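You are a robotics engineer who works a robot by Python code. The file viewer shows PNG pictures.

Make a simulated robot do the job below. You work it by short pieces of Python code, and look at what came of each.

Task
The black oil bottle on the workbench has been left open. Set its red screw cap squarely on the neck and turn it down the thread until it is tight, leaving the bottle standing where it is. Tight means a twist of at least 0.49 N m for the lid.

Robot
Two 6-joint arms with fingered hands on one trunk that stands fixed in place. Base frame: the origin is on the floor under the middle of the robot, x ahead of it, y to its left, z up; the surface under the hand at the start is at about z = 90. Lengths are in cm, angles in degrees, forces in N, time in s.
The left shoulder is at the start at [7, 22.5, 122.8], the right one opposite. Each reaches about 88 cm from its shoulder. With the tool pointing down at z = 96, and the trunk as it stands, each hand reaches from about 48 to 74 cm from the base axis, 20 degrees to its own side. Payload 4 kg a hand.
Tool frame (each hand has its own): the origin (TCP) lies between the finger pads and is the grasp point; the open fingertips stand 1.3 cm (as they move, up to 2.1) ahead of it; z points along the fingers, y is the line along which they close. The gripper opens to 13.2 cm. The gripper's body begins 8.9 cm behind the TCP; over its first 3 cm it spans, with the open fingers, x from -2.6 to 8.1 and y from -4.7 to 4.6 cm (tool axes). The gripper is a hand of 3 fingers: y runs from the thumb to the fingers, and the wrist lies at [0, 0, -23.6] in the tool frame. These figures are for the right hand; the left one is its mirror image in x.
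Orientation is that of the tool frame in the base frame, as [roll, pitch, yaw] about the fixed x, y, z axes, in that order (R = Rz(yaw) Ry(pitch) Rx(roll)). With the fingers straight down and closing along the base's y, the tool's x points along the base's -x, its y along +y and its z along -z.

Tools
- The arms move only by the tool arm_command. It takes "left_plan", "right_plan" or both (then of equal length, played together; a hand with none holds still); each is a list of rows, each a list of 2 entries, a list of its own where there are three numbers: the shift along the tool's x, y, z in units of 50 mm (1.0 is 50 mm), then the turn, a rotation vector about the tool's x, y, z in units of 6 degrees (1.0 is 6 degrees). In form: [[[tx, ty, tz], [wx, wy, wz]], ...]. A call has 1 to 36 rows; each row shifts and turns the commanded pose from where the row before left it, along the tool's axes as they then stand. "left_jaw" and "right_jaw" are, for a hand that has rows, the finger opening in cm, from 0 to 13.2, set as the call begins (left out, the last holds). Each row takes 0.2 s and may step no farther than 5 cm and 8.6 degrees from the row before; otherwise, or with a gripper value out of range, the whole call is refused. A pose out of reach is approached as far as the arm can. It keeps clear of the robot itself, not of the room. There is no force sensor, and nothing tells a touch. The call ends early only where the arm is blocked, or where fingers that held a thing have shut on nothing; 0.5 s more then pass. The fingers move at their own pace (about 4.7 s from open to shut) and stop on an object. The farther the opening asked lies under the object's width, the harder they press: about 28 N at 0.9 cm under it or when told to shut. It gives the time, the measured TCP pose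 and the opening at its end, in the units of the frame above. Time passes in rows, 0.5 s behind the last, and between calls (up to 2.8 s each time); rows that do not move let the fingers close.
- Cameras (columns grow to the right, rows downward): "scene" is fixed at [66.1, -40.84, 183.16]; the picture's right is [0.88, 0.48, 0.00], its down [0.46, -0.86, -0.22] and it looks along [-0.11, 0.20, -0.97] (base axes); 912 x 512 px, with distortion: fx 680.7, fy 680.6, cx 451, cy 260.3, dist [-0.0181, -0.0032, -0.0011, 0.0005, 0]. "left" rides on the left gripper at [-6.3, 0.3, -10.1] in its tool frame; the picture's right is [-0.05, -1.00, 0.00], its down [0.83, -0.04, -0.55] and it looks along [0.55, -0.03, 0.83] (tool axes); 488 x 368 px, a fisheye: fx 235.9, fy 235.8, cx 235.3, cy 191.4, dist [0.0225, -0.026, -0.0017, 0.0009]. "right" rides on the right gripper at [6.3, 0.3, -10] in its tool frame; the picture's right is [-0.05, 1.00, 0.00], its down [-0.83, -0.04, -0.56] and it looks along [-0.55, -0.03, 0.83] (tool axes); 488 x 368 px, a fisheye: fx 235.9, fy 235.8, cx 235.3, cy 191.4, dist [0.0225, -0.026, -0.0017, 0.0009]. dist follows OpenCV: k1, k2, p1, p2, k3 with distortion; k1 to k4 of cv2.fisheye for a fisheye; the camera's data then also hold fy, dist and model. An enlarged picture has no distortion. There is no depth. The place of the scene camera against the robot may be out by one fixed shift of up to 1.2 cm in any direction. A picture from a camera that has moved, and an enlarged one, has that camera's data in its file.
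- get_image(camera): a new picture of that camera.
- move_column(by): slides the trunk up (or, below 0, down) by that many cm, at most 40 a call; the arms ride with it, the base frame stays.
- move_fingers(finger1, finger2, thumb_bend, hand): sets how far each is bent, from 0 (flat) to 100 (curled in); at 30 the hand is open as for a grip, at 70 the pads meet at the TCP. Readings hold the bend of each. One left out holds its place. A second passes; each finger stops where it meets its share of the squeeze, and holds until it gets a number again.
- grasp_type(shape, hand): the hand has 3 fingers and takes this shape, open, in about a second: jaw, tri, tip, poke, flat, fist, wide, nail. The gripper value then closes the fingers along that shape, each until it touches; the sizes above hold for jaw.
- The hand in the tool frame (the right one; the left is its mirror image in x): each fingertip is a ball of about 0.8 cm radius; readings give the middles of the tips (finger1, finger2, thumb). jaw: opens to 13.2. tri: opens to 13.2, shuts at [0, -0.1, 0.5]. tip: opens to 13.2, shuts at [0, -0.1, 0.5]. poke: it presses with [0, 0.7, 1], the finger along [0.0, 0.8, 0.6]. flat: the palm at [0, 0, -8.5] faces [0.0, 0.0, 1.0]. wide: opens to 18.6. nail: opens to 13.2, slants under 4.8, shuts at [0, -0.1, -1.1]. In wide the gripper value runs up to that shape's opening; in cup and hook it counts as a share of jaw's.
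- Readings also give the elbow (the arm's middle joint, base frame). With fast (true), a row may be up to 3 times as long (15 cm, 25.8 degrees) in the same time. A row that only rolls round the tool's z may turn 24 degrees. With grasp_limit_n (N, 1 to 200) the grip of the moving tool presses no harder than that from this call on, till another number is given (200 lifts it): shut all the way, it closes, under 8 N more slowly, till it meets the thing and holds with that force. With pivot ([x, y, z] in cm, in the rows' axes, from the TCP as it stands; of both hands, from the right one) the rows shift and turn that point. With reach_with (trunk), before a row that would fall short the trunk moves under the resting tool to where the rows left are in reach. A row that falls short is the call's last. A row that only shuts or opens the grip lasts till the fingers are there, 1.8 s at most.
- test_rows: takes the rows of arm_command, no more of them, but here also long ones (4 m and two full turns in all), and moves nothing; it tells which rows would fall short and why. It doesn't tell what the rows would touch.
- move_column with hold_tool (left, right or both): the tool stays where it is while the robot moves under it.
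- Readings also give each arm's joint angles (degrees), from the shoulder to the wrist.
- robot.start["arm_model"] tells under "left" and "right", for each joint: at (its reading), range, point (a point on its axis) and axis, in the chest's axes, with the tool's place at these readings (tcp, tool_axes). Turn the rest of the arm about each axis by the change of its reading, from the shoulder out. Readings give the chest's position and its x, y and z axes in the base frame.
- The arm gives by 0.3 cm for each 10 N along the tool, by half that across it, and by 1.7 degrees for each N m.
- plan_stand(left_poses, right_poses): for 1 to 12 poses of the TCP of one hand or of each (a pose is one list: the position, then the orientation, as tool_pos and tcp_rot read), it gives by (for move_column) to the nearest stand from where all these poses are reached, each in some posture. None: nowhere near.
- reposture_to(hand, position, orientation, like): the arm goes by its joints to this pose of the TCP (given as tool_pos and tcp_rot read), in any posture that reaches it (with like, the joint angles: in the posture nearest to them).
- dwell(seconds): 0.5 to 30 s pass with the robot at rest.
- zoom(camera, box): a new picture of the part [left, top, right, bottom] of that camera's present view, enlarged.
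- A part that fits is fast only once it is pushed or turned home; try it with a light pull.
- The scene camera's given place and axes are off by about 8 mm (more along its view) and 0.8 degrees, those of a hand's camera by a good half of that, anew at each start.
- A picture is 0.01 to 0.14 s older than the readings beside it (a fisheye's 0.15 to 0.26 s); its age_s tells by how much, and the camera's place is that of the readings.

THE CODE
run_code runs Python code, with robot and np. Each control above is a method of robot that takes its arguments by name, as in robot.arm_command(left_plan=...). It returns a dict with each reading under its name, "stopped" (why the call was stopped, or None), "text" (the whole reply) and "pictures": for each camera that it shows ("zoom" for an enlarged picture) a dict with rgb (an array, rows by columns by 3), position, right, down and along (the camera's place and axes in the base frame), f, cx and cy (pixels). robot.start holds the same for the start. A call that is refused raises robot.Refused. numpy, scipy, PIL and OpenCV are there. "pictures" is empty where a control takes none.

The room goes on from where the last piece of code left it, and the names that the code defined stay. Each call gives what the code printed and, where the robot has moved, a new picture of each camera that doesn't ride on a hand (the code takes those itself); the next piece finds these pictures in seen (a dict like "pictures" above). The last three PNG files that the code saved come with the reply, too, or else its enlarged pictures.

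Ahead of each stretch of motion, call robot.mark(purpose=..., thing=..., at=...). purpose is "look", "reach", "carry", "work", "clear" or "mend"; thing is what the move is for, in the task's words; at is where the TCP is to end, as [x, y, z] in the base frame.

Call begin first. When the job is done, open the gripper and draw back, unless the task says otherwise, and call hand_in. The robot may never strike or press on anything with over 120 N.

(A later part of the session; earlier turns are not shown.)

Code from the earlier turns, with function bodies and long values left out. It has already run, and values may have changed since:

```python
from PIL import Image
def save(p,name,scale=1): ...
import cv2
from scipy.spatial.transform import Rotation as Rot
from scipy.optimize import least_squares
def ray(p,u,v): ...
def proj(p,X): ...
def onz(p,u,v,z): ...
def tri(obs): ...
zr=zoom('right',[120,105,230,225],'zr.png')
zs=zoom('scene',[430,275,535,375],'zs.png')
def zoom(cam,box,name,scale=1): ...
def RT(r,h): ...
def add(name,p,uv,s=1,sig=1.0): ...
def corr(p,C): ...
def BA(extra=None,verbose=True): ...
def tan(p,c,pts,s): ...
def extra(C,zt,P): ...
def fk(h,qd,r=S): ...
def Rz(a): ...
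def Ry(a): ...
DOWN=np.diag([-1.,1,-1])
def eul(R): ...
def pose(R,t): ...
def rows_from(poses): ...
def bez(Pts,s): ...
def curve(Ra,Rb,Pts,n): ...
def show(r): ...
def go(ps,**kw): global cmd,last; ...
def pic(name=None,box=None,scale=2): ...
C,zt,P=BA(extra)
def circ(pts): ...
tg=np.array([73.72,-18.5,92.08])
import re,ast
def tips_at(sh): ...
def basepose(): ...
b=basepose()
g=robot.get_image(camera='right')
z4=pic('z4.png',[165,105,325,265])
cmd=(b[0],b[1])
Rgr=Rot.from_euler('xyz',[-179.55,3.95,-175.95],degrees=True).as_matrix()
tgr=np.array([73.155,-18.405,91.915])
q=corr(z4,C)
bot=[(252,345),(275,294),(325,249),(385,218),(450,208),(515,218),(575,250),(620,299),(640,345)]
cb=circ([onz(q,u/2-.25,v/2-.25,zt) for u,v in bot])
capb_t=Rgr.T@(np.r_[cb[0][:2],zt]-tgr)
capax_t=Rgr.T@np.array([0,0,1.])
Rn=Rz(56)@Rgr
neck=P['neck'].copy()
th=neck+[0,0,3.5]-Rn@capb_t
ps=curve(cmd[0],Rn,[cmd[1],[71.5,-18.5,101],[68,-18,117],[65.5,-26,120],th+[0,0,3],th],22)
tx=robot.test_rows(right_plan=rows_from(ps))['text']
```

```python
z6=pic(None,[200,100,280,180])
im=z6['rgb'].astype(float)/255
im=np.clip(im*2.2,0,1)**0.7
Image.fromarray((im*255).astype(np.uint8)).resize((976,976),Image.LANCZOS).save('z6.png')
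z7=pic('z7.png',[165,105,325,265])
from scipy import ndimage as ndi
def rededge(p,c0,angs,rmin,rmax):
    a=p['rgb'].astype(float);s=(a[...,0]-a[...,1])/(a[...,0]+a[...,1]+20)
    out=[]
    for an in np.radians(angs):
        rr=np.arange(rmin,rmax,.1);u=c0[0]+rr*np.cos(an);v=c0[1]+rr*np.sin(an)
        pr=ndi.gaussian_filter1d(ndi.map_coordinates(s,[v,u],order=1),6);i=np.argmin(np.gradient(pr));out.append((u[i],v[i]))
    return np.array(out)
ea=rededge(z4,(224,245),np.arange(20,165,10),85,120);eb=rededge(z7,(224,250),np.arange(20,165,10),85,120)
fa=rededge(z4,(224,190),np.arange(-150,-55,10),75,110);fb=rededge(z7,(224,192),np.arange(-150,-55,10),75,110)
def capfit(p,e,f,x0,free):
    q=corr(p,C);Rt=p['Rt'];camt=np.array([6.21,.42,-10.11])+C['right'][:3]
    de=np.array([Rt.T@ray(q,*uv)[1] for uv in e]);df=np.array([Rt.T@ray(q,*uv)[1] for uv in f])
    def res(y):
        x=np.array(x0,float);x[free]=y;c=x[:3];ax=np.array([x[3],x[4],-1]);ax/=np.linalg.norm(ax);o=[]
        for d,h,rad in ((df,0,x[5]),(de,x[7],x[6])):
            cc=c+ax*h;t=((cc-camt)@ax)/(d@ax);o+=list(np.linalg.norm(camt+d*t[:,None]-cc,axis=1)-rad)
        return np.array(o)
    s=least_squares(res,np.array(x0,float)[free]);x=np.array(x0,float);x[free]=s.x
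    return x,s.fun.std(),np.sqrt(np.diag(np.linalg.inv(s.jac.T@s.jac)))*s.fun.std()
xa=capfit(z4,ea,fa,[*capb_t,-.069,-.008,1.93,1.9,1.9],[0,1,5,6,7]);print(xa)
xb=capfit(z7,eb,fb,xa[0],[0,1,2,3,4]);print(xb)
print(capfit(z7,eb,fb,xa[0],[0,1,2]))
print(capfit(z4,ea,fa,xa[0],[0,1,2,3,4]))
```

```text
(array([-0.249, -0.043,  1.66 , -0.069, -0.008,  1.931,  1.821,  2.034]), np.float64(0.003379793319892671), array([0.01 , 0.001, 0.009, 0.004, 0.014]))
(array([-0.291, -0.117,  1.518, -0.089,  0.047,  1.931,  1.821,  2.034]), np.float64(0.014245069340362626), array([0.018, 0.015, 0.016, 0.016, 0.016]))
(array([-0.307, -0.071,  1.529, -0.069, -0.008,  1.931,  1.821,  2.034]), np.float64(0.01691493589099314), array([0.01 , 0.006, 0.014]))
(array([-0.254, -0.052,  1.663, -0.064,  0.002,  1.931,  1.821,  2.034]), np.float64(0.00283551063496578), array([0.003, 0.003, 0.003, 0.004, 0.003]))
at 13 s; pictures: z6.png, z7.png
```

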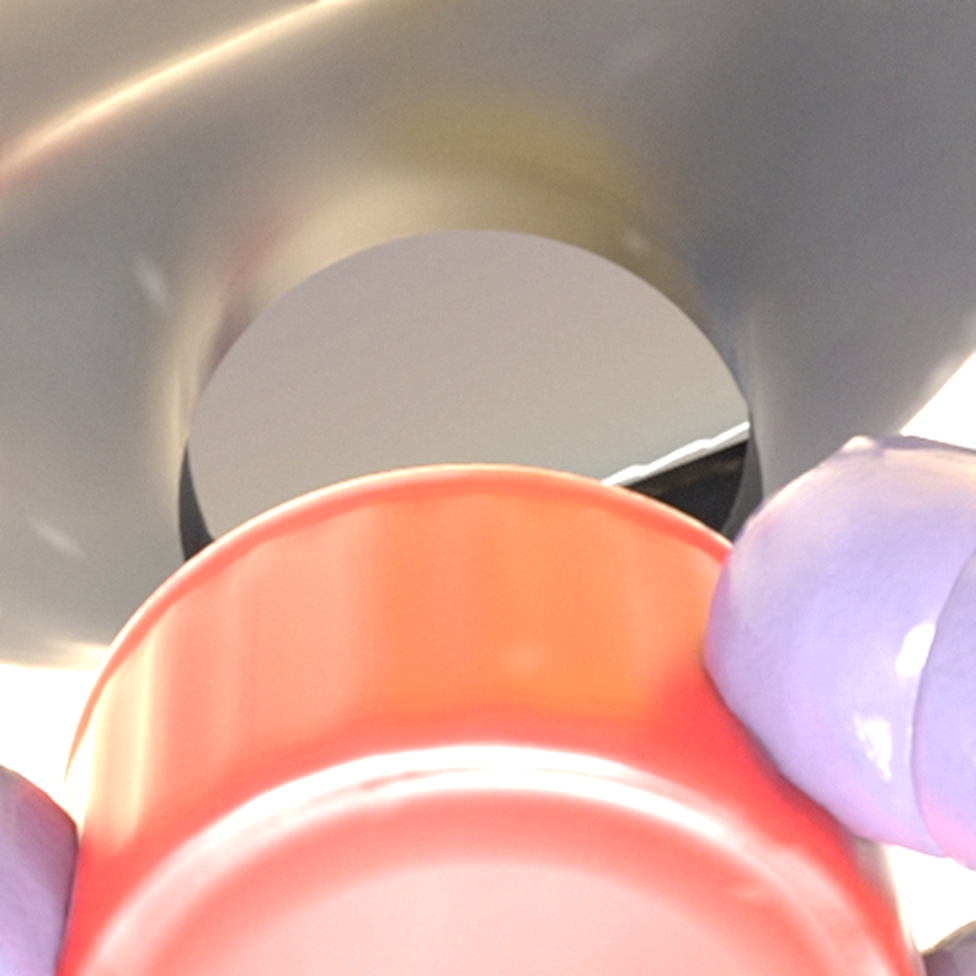

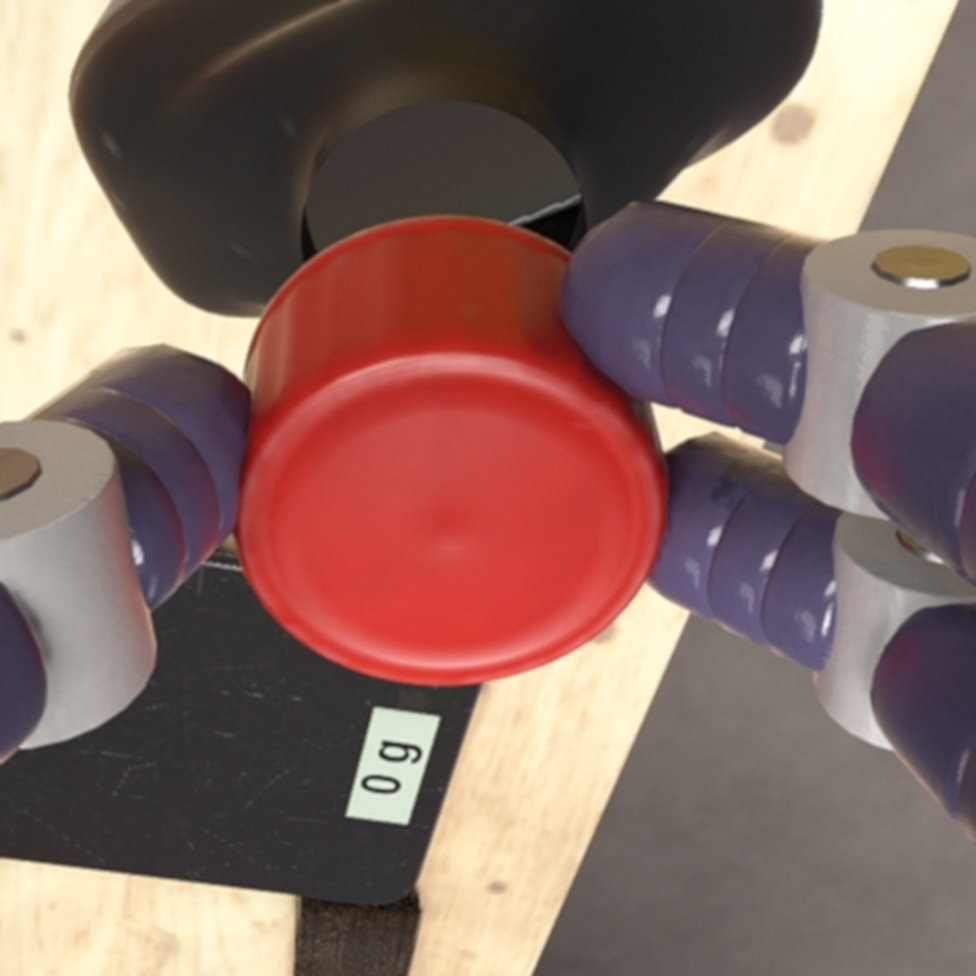

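```python
rim=[(475,230),(400,237),(330,263),(270,305),(220,365),(190,432),(179,500),(185,555),(560,241),(630,270),(690,318),(735,380),(755,440),(762,495)]
q=corr(z6,C)
for zz in (110.8,111.04,111.3): print(zz,circ([onz(q,u/2-.25,v/2-.25,zz) for u,v in rim]))
qs=corr(zs,C);print('scene',circ([onz(qs,u,v,111.04) for u,v in [(376,216),(540,216),(458,134),(458,298),(400,158),(516,158),(400,274),(516,274)]]))
qs=corr(zr,C);print('r0',circ([onz(qs,u,v,111.04) for u,v in [(159,390),(261,405),(203,357),(216,439),(172,420),(250,428),(170,367),(243,372)]]))
camt=np.array([6.21,.42,-10.11])
tcam=z6['position']-z6['Rt']@camt;print('tool by cam',tcam,'reading',z6['tt'],'cmd',cmd[1])
capb_t=np.array([-.31,-.06,1.56])
print('cap bottom',tcam+z6['Rt']@capb_t,'axis',z6['Rt']@capax_t)
print('k1',proj(corr(z7,C),[P['k1'],P['k4'],P['dTL'],P['dBR']])*2+.5)
b=basepose();print(eul(b[0]),b[1])
```

```text
110.8 (array([ 65.611, -32.477,   1.724]), np.float64(0.00810064745670025))
111.04 (array([ 65.553, -32.573,   1.696]), np.float64(0.007969139709012252))
111.3 (array([ 65.491, -32.677,   1.666]), np.float64(0.007826672982341298))
scene (array([ 65.408, -32.749,   1.712]), np.float64(0.008806915212825839))
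r0 (array([ 65.442, -32.751,   1.694]), np.float64(0.017549829518027638))
tool by cam [ 65.349 -32.9   116.159] reading [ 65.35 -32.96 116.31] cmd [ 65.144 -33.051 116.173]
cap bottom [ 65.613 -32.57  114.624] axis [ 0.005 -0.004  1.   ]
k1 [[803.863 119.269]
 [ 25.955 333.205]
 [448.444 717.455]
 [355.398 816.553]]
[-179.559    3.934 -119.938] [ 65.162 -33.068 116.217]
at 13 s; pictures: scene
```

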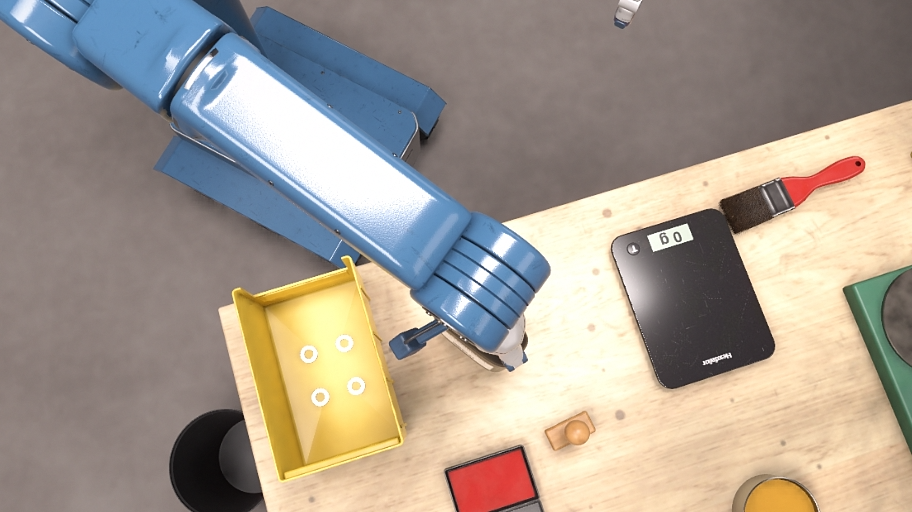

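```python
def look(tag,box=[150,45,340,235]):
    p=pic(tag+'.png',box);tc=p['position']-p['Rt']@camt
    print('   tool by cam',tc,'err',(tc+p['tt'])/2-cmd[1]);return p
ps=curve(cmd[0],cmd[0],[cmd[1],cmd[1]+[-.07,-.04,-2],cmd[1]+[-.07,-.04,-4.2]],8)
r=go(ps);a1=look('a1')
```

```text
t 14.6 stopped None
   right_tool_pos [64.95, -32.87, 113.68]
   right_tcp_rot [-178.4, 3.8, -119.7]
   right_opening 3.24
   right_bend [64.0, 60.0, 60.0]
   right_fingertips [[1.17, 1.9, 0.37], [-1.16, 2.46, 0.68], [0.02, -2.28, 0.24]]
   right_joint angles [137.5, 13.8, 0.0, 62.7, -7.2, -70.3, -157.7]
   chest position [1.97, 0.3, 122.81]
   cmd [ 65.074 -33.091 111.973] [-179.55    3.95 -119.95] rot err [-0.701 -0.921  0.172] chest ax [0.9999, 0.0, -0.016]
   tool by cam [ 65.111 -32.984 113.559] err [-0.043  0.164  1.646]
at 15 s; pictures: scene, a1.png
```

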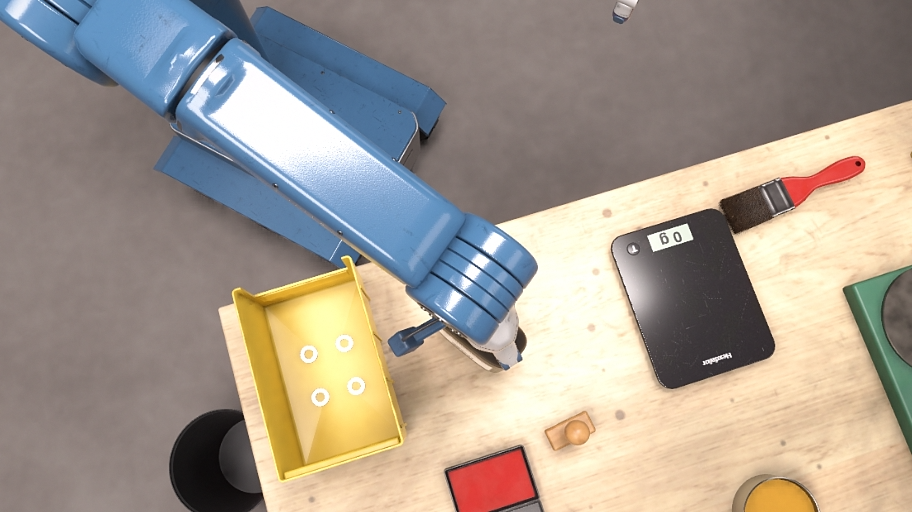

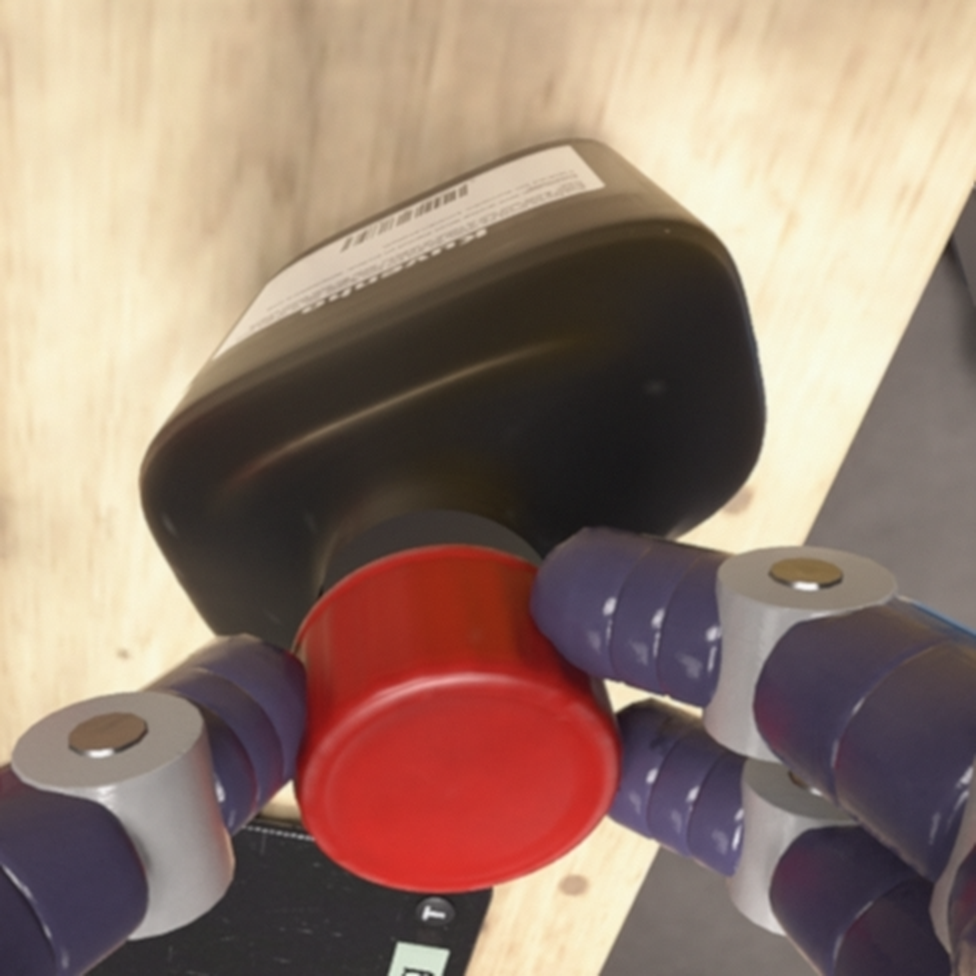

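```python
L1=robot.get_image(camera='left')['pictures']['left'];L1['cam']='left';L1['Rt']=RT(last,'left')[0]
u,v=proj(corr(L1,C),[neck])[0];print(u,v,L1['position'])
zl5=robot.zoom(camera='left',box=[int(u-22),int(v-18),min(488,int(u+14)),int(v+18)])['pictures']['zoom'];zl5['cam']='left';zl5['Rt']=L1['Rt'];save(zl5,'zl5.png',2)
print(proj(corr(zl5,C),[neck,neck+[0,0,1],neck+[0,0,2]])*2)
z8=pic('z8.png',[165,105,325,265])
save(L1,'l1.png',2)
print(last['text'])
```

```text
467.35137347190573 145.8966868670947 [ 69.77   5.9  135.28]
[[502.642 522.438]
 [590.635 541.603]
 [685.057 562.168]]
t: 14.6
left_tool_pos: [63.74, 5.52, 125.11]
left_tcp_rot: [-179.7, 1.1, -179.2]
left_opening: 13.2
left_shape: jaw
left_bend: [30.0, 30.0, 30.0]
left_fingertips: [[-1.19, 7.4, 0.54], [1.22, 7.41, 0.54], [0.05, -7.57, 0.39]]
left_joint angles: [135.7, -16.8, 0.0, 37.0, 11.7, -95.2, 104.2]
left_elbow: [30.55, 13.08, 143.04]
right_tool_pos: [64.95, -32.87, 113.68]
right_tcp_rot: [-178.4, 3.8, -119.7]
right_opening: 3.24
right_shape: jaw
right_bend: [64.0, 60.0, 60.0]
right_fingertips: [[1.17, 1.9, 0.37], [-1.16, 2.46, 0.68], [0.02, -2.28, 0.24]]
right_joint angles: [137.5, 13.8, 0.0, 62.7, -7.2, -70.3, -157.7]
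right_elbow: [30.35, -30.2, 143.96]
right joints allow a turn about the tool's z of: [330.0, -10.0]
trunk travel left (down, up): [-76.1, 7.9]
chest position: [1.97, 0.3, 122.81]
chest axes: [[0.9999, 0.0, -0.016], [-0.0001, 1.0, -0.0022], [0.016, 0.0022, 0.9999]]
at 15 s; pictures: zl5.png, z8.png, l1.png
```

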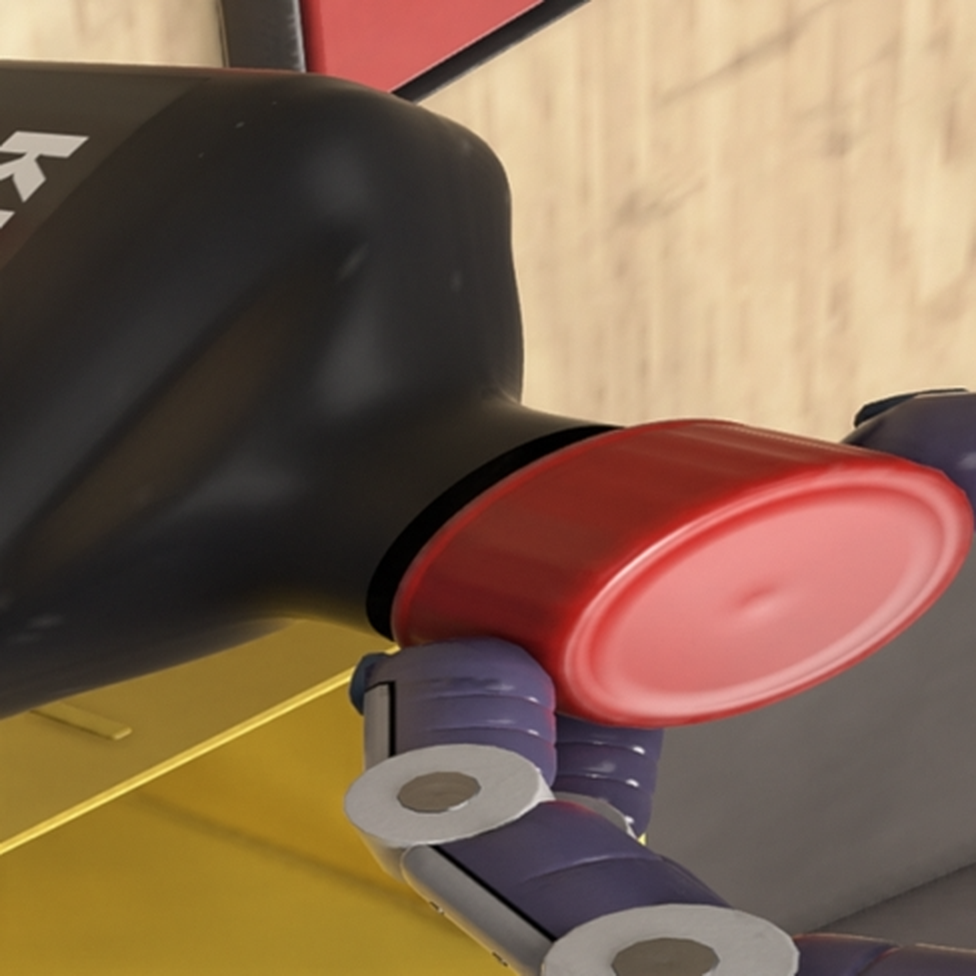

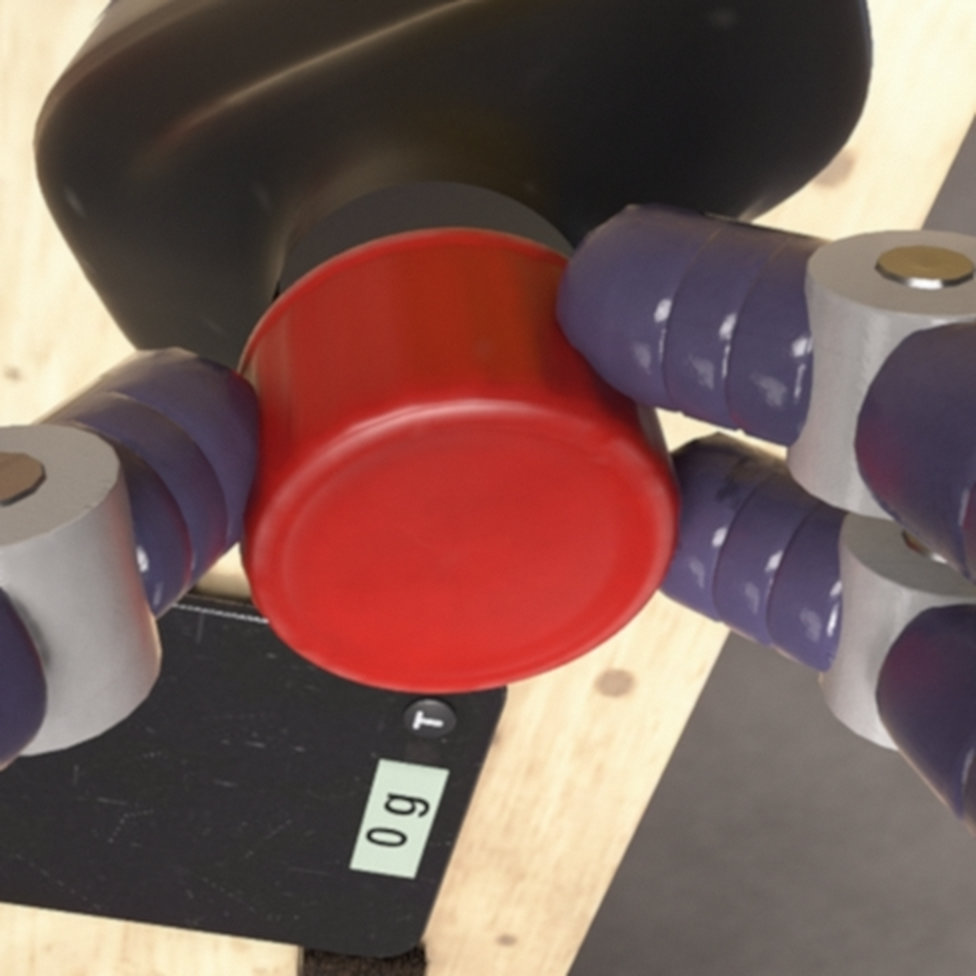

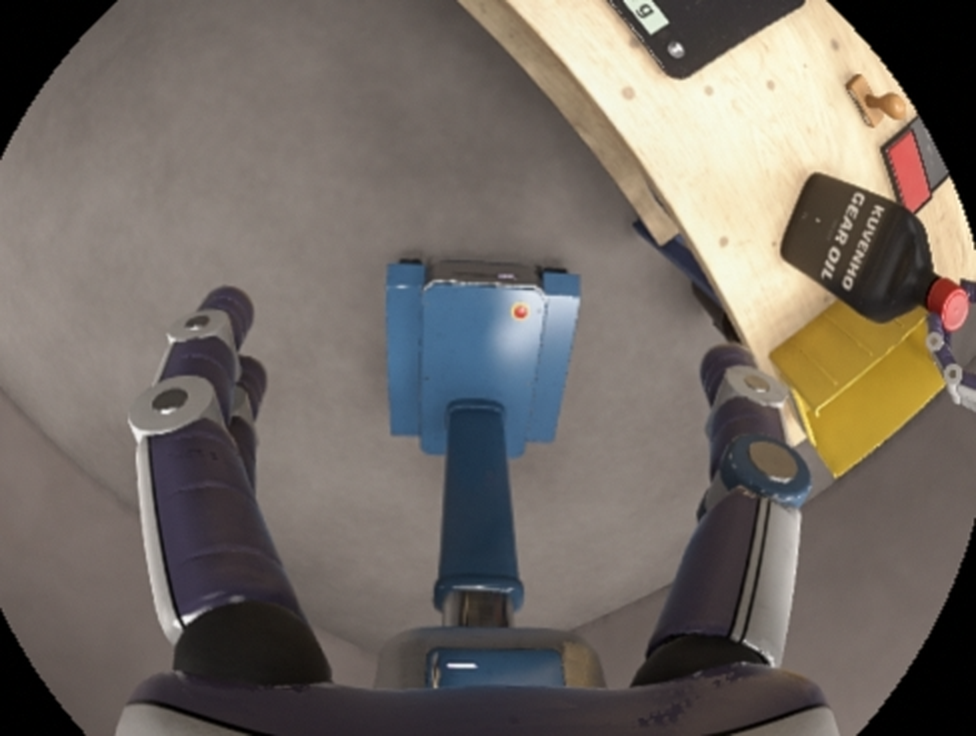

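```python
ec=rededge(z8,(228,265),np.arange(20,165,10),70,120);fc=rededge(z8,(224,200),np.arange(-160,-55,8),72,110)
xc=capfit(z8,ec,fc,xa[0],[0,1,2,3,4]);print(xc)
tc=z8['position']-z8['Rt']@camt
ax=np.r_[xc[0][3:5],-1];ax/=np.linalg.norm(ax)
print('bottom',tc+z8['Rt']@xc[0][:3],'axis',z8['Rt']@ax)
q=corr(z8,C)
print('rim',circ([onz(q,u/2-.25,v/2-.25,111.04) for u,v in [(277,288),(295,245),(335,210),(385,187),(430,181),(480,188),(530,210),(570,245)]]))
ql=corr(zl5,C)
print('rim L',circ([onz(ql,u/2-.25,v/2-.25,111.04) for u,v in [(620,427),(585,425),(530,441),(470,475),(420,518),(380,570),(366,610),(385,637)]]))
def fit3(q,pts,rad,x0):
    rs=[ray(q,u/2-.25,v/2-.25) for u,v in pts];o=rs[0][0];d=np.array([r[1] for r in rs])
    def res(x):
        ax=np.r_[x[3:5],1];ax/=np.linalg.norm(ax);t=((x[:3]-o)@ax)/(d@ax);return np.linalg.norm(o+d*t[:,None]-x[:3],axis=1)-rad
    s=least_squares(res,x0);return s.x,s.fun.std()
print('top ring L',fit3(ql,[(577,660),(600,600),(660,545),(740,500),(810,478),(880,472),(930,487),(950,520),(930,575),(870,630),(790,675),(710,700),(640,705),(595,690)],1.68,[65.5,-32.6,114,0,0]))
print('rim L',fit3(ql,[(620,427),(585,425),(530,441),(470,475),(420,518),(380,570),(366,610),(385,637)],1.7,[65.5,-32.6,111,0,0]))
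print('bot L',fit3(ql,[(690,420),(630,427),(560,450),(490,492),(435,545),(400,592),(391,625),(398,645)],1.93,[65.5,-32.6,112,0,0]))
def overlay(p,circles,name):
    im=np.array(Image.fromarray(p['rgb']).resize((976,976),Image.LANCZOS));q=corr(p,C)
    for c,ax,rad in circles:
        ax=np.array(ax,float);e1=np.cross(ax,[1,0,0]);e1/=np.linalg.norm(e1);e2=np.cross(ax,e1)
        for a in np.linspace(0,2*np.pi,60):
            uv=proj(q,[c+rad*(np.cos(a)*e1+np.sin(a)*e2)])[0]*2+.5;cv2.circle(im,(int(uv[0]),int(uv[1])),2,(0,255,0),-1)
    Image.fromarray(im).save(name)
cb_=tc+z8['Rt']@xc[0][:3];aw=z8['Rt']@ax
overlay(zl5,[(cb_,aw,1.93),(cb_+aw*2.03,aw,1.82),(neck,[0,0,1],1.7)],'o1.png')
overlay(z8,[(cb_,aw,1.93),(cb_+aw*2.03,aw,1.82),(neck,[0,0,1],1.7)],'o2.png')
```

```text
(array([-0.223, -0.159,  1.267, -0.216,  0.134,  1.931,  1.821,  2.034]), np.float64(0.021502655245891695), array([0.03 , 0.013, 0.038, 0.017, 0.016]))
bottom [ 65.432 -32.815 112.315] axis [-0.064  0.203  0.977]
rim (array([ 65.432, -32.867,   1.679]), np.float64(0.01837078070804732))
rim L (array([ 65.194, -33.078,   1.711]), np.float64(0.0308747169036101))
top ring L (array([ 65.22 , -32.963, 113.756,  -0.03 ,   0.179]), np.float64(0.006076217961753127))
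rim L (array([ 65.178, -33.229, 110.825,  -0.005,  -0.071]), np.float64(0.009313314705476979))
bot L (array([ 65.204, -32.744, 111.901,  -0.001,   0.059]), np.float64(0.019847757864368817))
at 15 s; pictures: o1.png, o2.png
```

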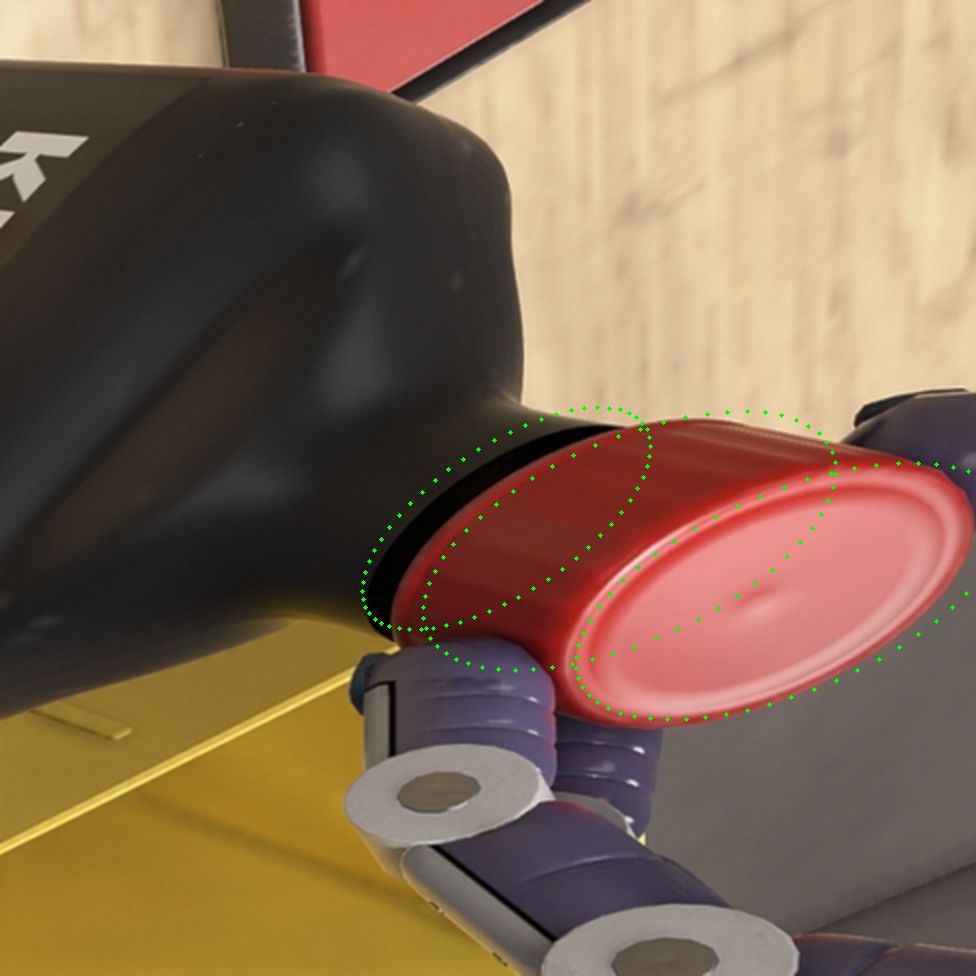

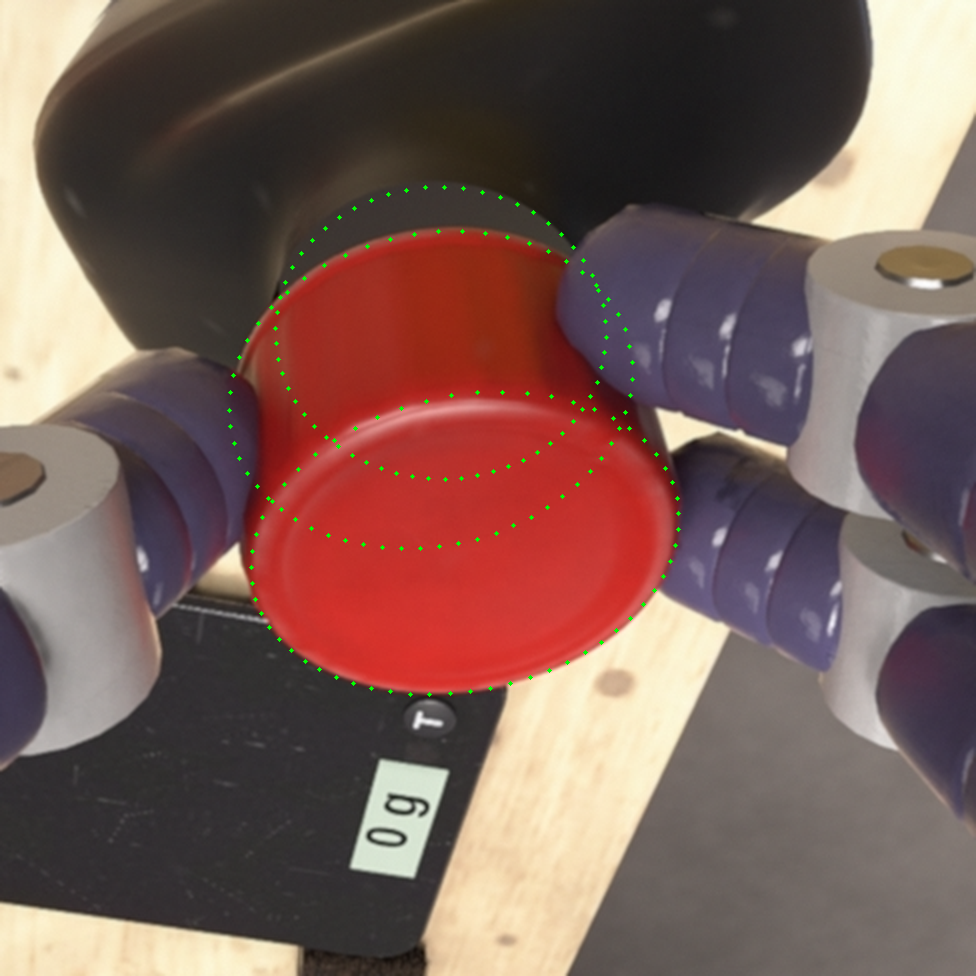

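```python
def capnow(tag='c',angs=(20,165)):
    p=pic(None,[165,105,325,265])
    a=p['rgb'].astype(float);m=((a[...,0]-a[...,1])/(a[...,0]+a[...,1]+20))>.3
    lab,n=ndi.label(m);m=ndi.binary_fill_holes(lab==lab[230,225]);ys,xs=np.nonzero(m);cx=(xs.min()+xs.max())/2
    e=rededge(p,(cx,ys.max()-88),np.arange(*angs,8),70,122);f=rededge(p,(cx,ys.min()+88),np.arange(-156,-55,8),72,115)
    x=capfit(p,e,f,xa[0],[0,1,2,3,4]);tc=p['position']-p['Rt']@camt
    ax=np.r_[x[0][3:5],-1];ax/=np.linalg.norm(ax);cb=tc+p['Rt']@x[0][:3];aw=p['Rt']@ax
    print('   tool by cam',tc,'err',(tc+p['tt'])/2-cmd[1]);print('   cap in tool',x[0][:5],'rms',round(x[1],3),'bottom',cb,'axis',aw)
    overlay(p,[(cb,aw,1.93),(cb+aw*2.03,aw,1.82),(neck,[0,0,1],1.7)],tag+'.png')
    return p,x[0][:3],ax
def side(tag='s'):
    p=robot.zoom(camera='left',box=[445,127,481,163])['pictures']['zoom'];p['cam']='left';p['Rt']=RT(last,'left')[0];save(p,tag+'.png',2);return p
robot.mark(purpose='mend',thing='red screw cap',at=(cmd[1]+[0,0,1.4]).round(1).tolist())
r=go(curve(cmd[0],cmd[0],[cmd[1],cmd[1]+[0,0,1.4]],3)+[(cmd[0],cmd[1]+[0,0,1.4])])
p9,cbt,axt=capnow();s2=side()
```

```text
t 15.5 stopped None
   right_tool_pos [65.0, -32.97, 113.95]
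   right_tcp_rot [-179.5, 3.7, -119.9]
   right_opening 3.15
   right_bend [64.0, 59.0, 60.0]
   right_fingertips [[1.17, 1.9, 0.37], [-1.16, 2.46, 0.68], [0.0, -2.22, 0.25]]
   right_joint angles [137.6, 13.7, 0.0, 61.9, -6.9, -72.1, -157.7]
   chest position [2.14, 0.11, 122.78]
   cmd [ 65.074 -33.091 113.373] [-179.55    3.95 -119.95] rot err [-0.242  0.081  0.047] chest ax [0.9998, 0.0, -0.0185]
   tool by cam [ 65.065 -32.946 113.746] err [-0.042  0.133  0.475]
   cap in tool [-0.187 -0.063  1.372 -0.207  0.133] rms 0.017 bottom [ 65.267 -32.745 112.389] axis [-0.05   0.188  0.981]
at 16 s; pictures: scene, c.png, s.png
```

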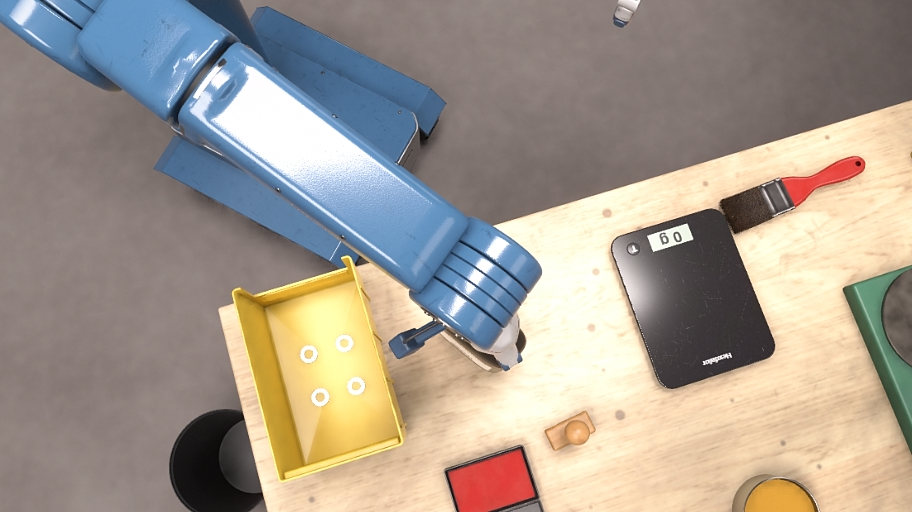

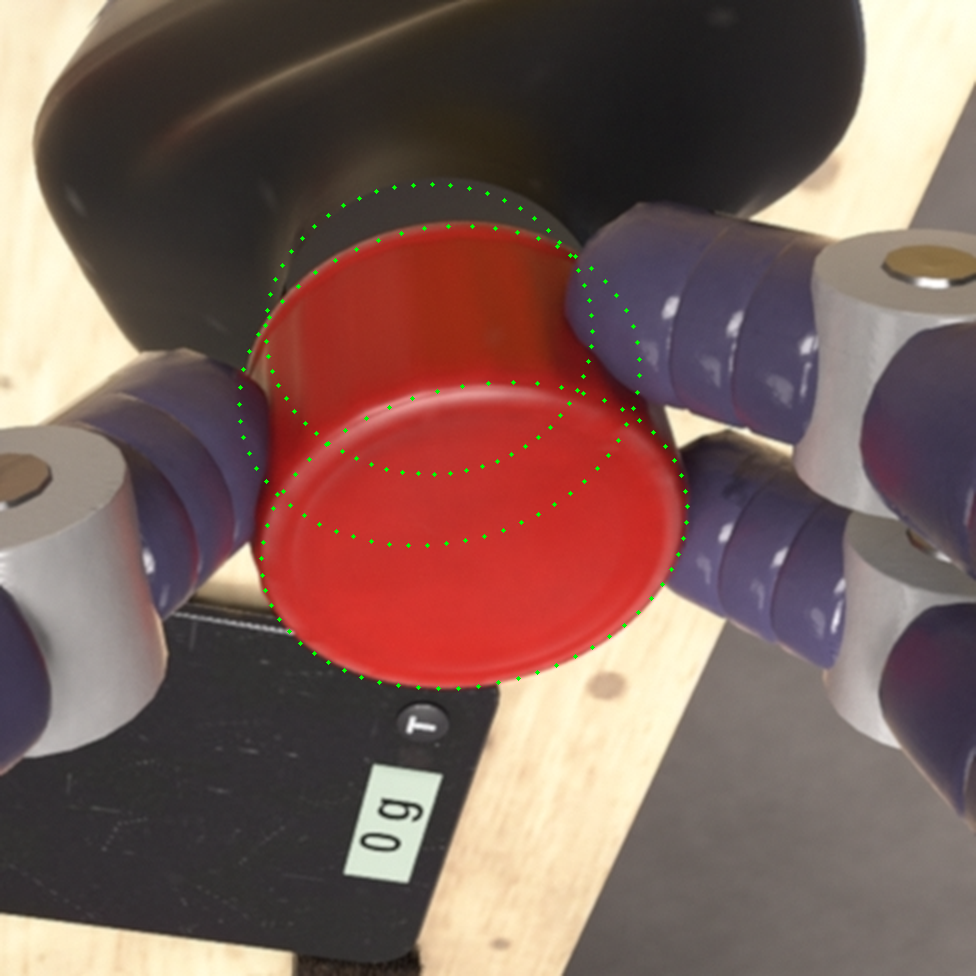

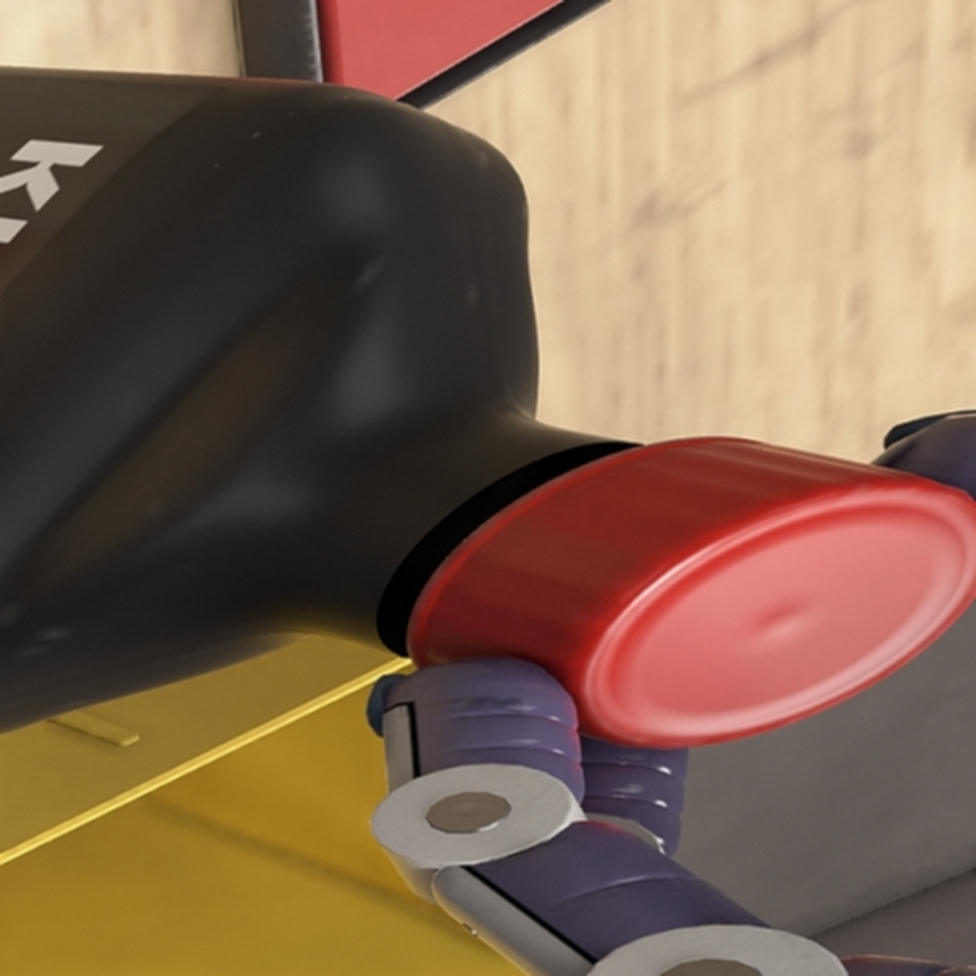

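```python
q=corr(p9,C)
print('rim',circ([onz(q,u/2-.25,v/2-.25,111.04) for u,v in [(281,287),(300,240),(340,205),(390,183),(437,177),(490,184),(540,208),(578,243)]]))
def about(pose0,piv,rv,shift,n,ease=True):
    out=[]
    for i in range(n+1):
        u=i/n;e=u*u*(3-2*u) if ease else u
        Q=Rot.from_rotvec(np.array(rv)*e).as_matrix();out.append((Q@pose0[0],piv+Q@(pose0[1]-piv)+np.array(shift)*e))
    return out
aw=np.array([-.035,.178,.983]);aw/=np.linalg.norm(aw)
rv=np.cross(aw,[0,0,1]);rv*=np.arcsin(np.linalg.norm(rv))/np.linalg.norm(rv)
piv=cmd[1]+cmd[0]@cbt;print(piv,np.degrees(rv))
ps=about(cmd,piv,rv,[.08,-.08,.35],7);ps+=[ps[-1]]
tx=robot.test_rows(right_plan=rows_from(ps))['text'];print(tx)
if tx.startswith('every'):
    r=go(ps);p10,cbt,axt=capnow();s3=side()
```

```text
rim (array([ 65.294, -32.772,   1.706]), np.float64(0.02328973330194173))
[ 65.279 -32.885 112.018] [10.26   2.017 -0.   ]
every row is in reach
right fingertips at the last pose, as now bent (base frame): [[63.0, -33.4, 113.3], [63.7, -31.0, 113.7], [67.1, -34.4, 113.3]]
t 17.5 stopped None
   right_tool_pos [65.09, -33.38, 113.98]
   right_tcp_rot [173.5, 11.4, -120.6]
   right_opening 3.15
   right_bend [64.0, 59.0, 60.0]
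   right_fingertips [[1.2, 1.93, 0.5], [-1.18, 2.61, 0.61], [0.0, -2.22, 0.25]]
   right_joint angles [133.1, 17.7, 0.0, 53.4, 1.1, -80.1, -163.3]
   chest position [2.15, 0.11, 122.81]
   cmd [ 65.201 -33.41  113.671] [ 173.454   11.784 -120.911] rot err [-0.354  0.157  0.302] chest ax [0.9998, 0.0, -0.0186]
   tool by cam [ 65.178 -33.263 114.024] err [-0.067  0.088  0.331]
   cap in tool [-0.151  0.011  1.327 -0.22   0.071] rms 0.026 bottom [ 65.248 -32.83  112.762] axis [ 0.045 -0.006  0.999]
at 17 s; pictures: scene, c.png, s.png
```

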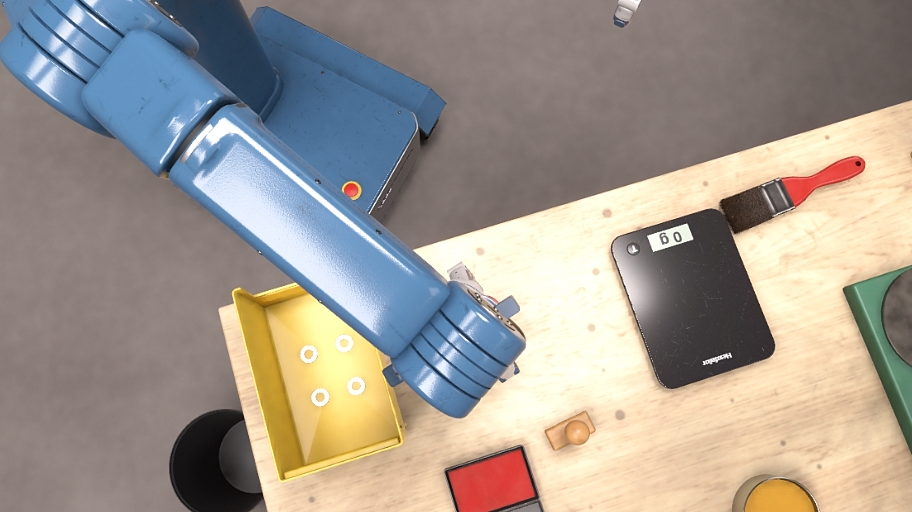

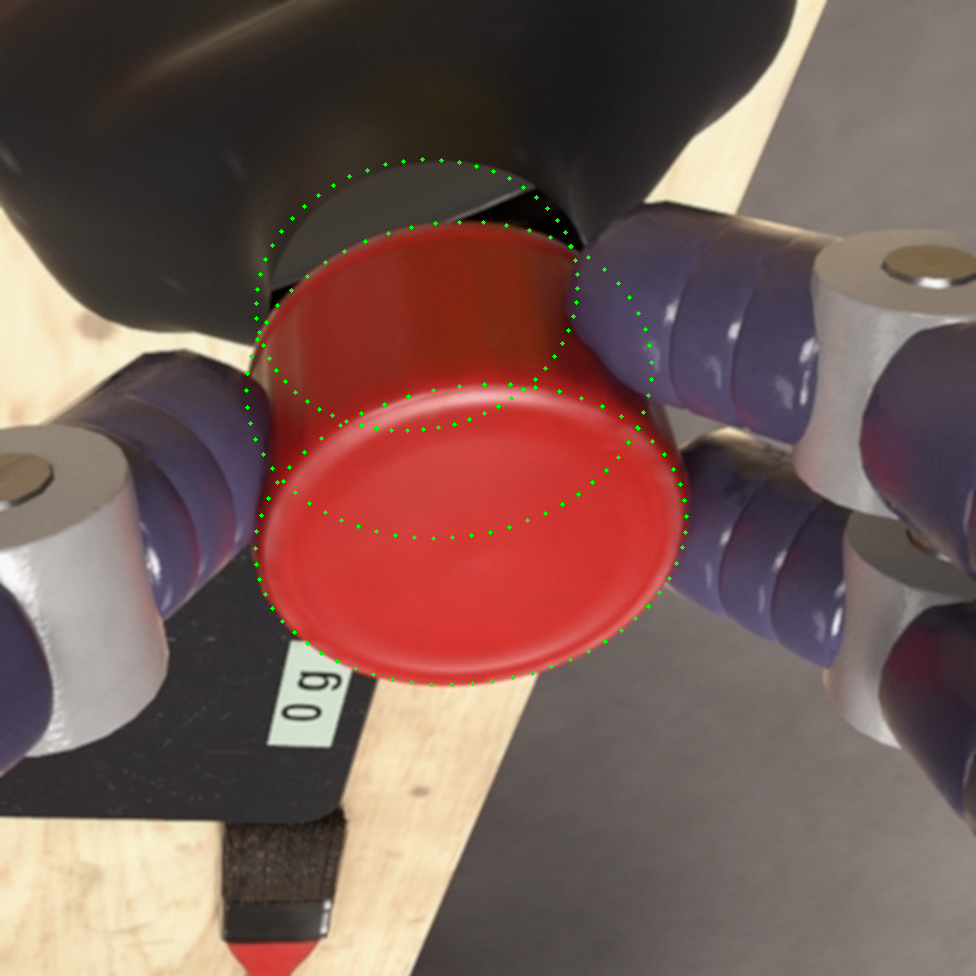

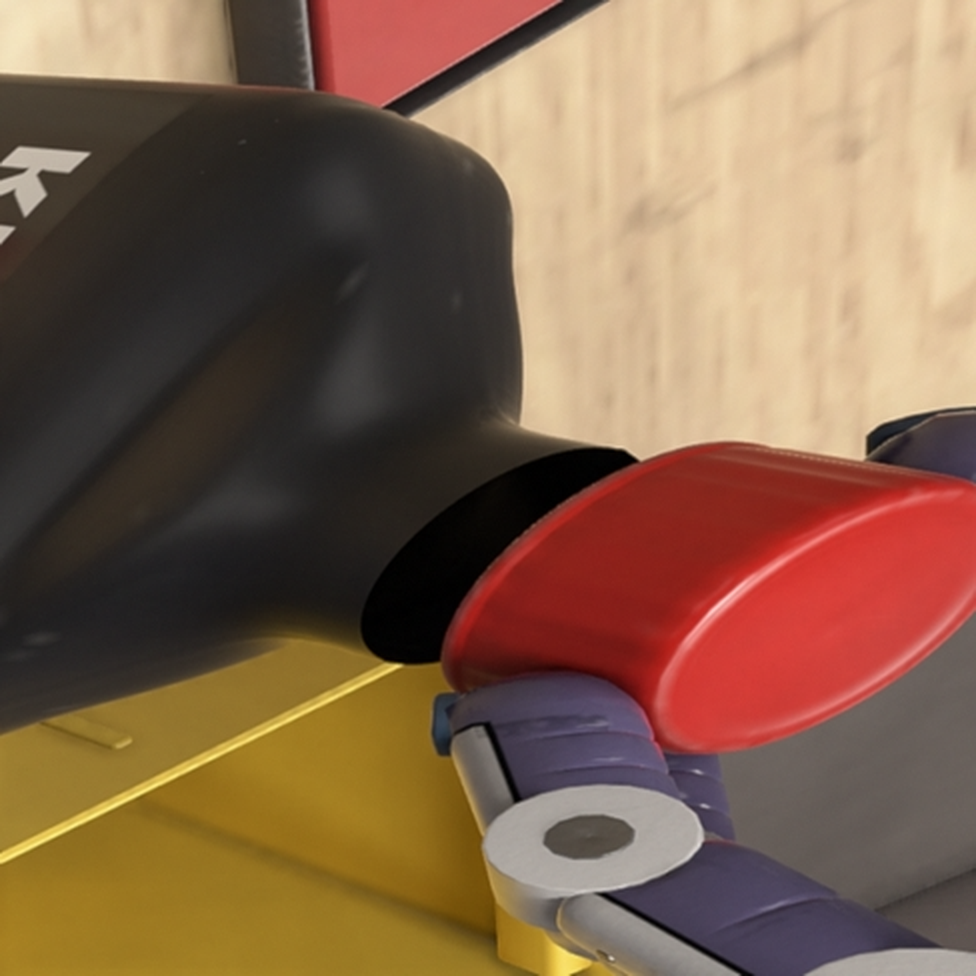

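```python
def side(tag='s'):
    p=robot.zoom(camera='left',box=[452,132,486,166])['pictures']['zoom'];p['cam']='left';p['Rt']=RT(last,'left')[0];save(p,tag+'.png',2);return p
s3=side()
p11=pic(None,[190,120,292,222])
def bright(p,name,g=1.5):
    im=np.clip(p['rgb'].astype(float)/255*g,0,1)**0.75
    Image.fromarray((im*255).astype(np.uint8)).resize((976,976),Image.LANCZOS).save(name)
bright(p11,'p11.png',1.2)
zs3=zoom('scene',[430,275,535,375],'zs3.png')
```

```text
at 17 s; pictures: s.png, p11.png, zs3.png
```

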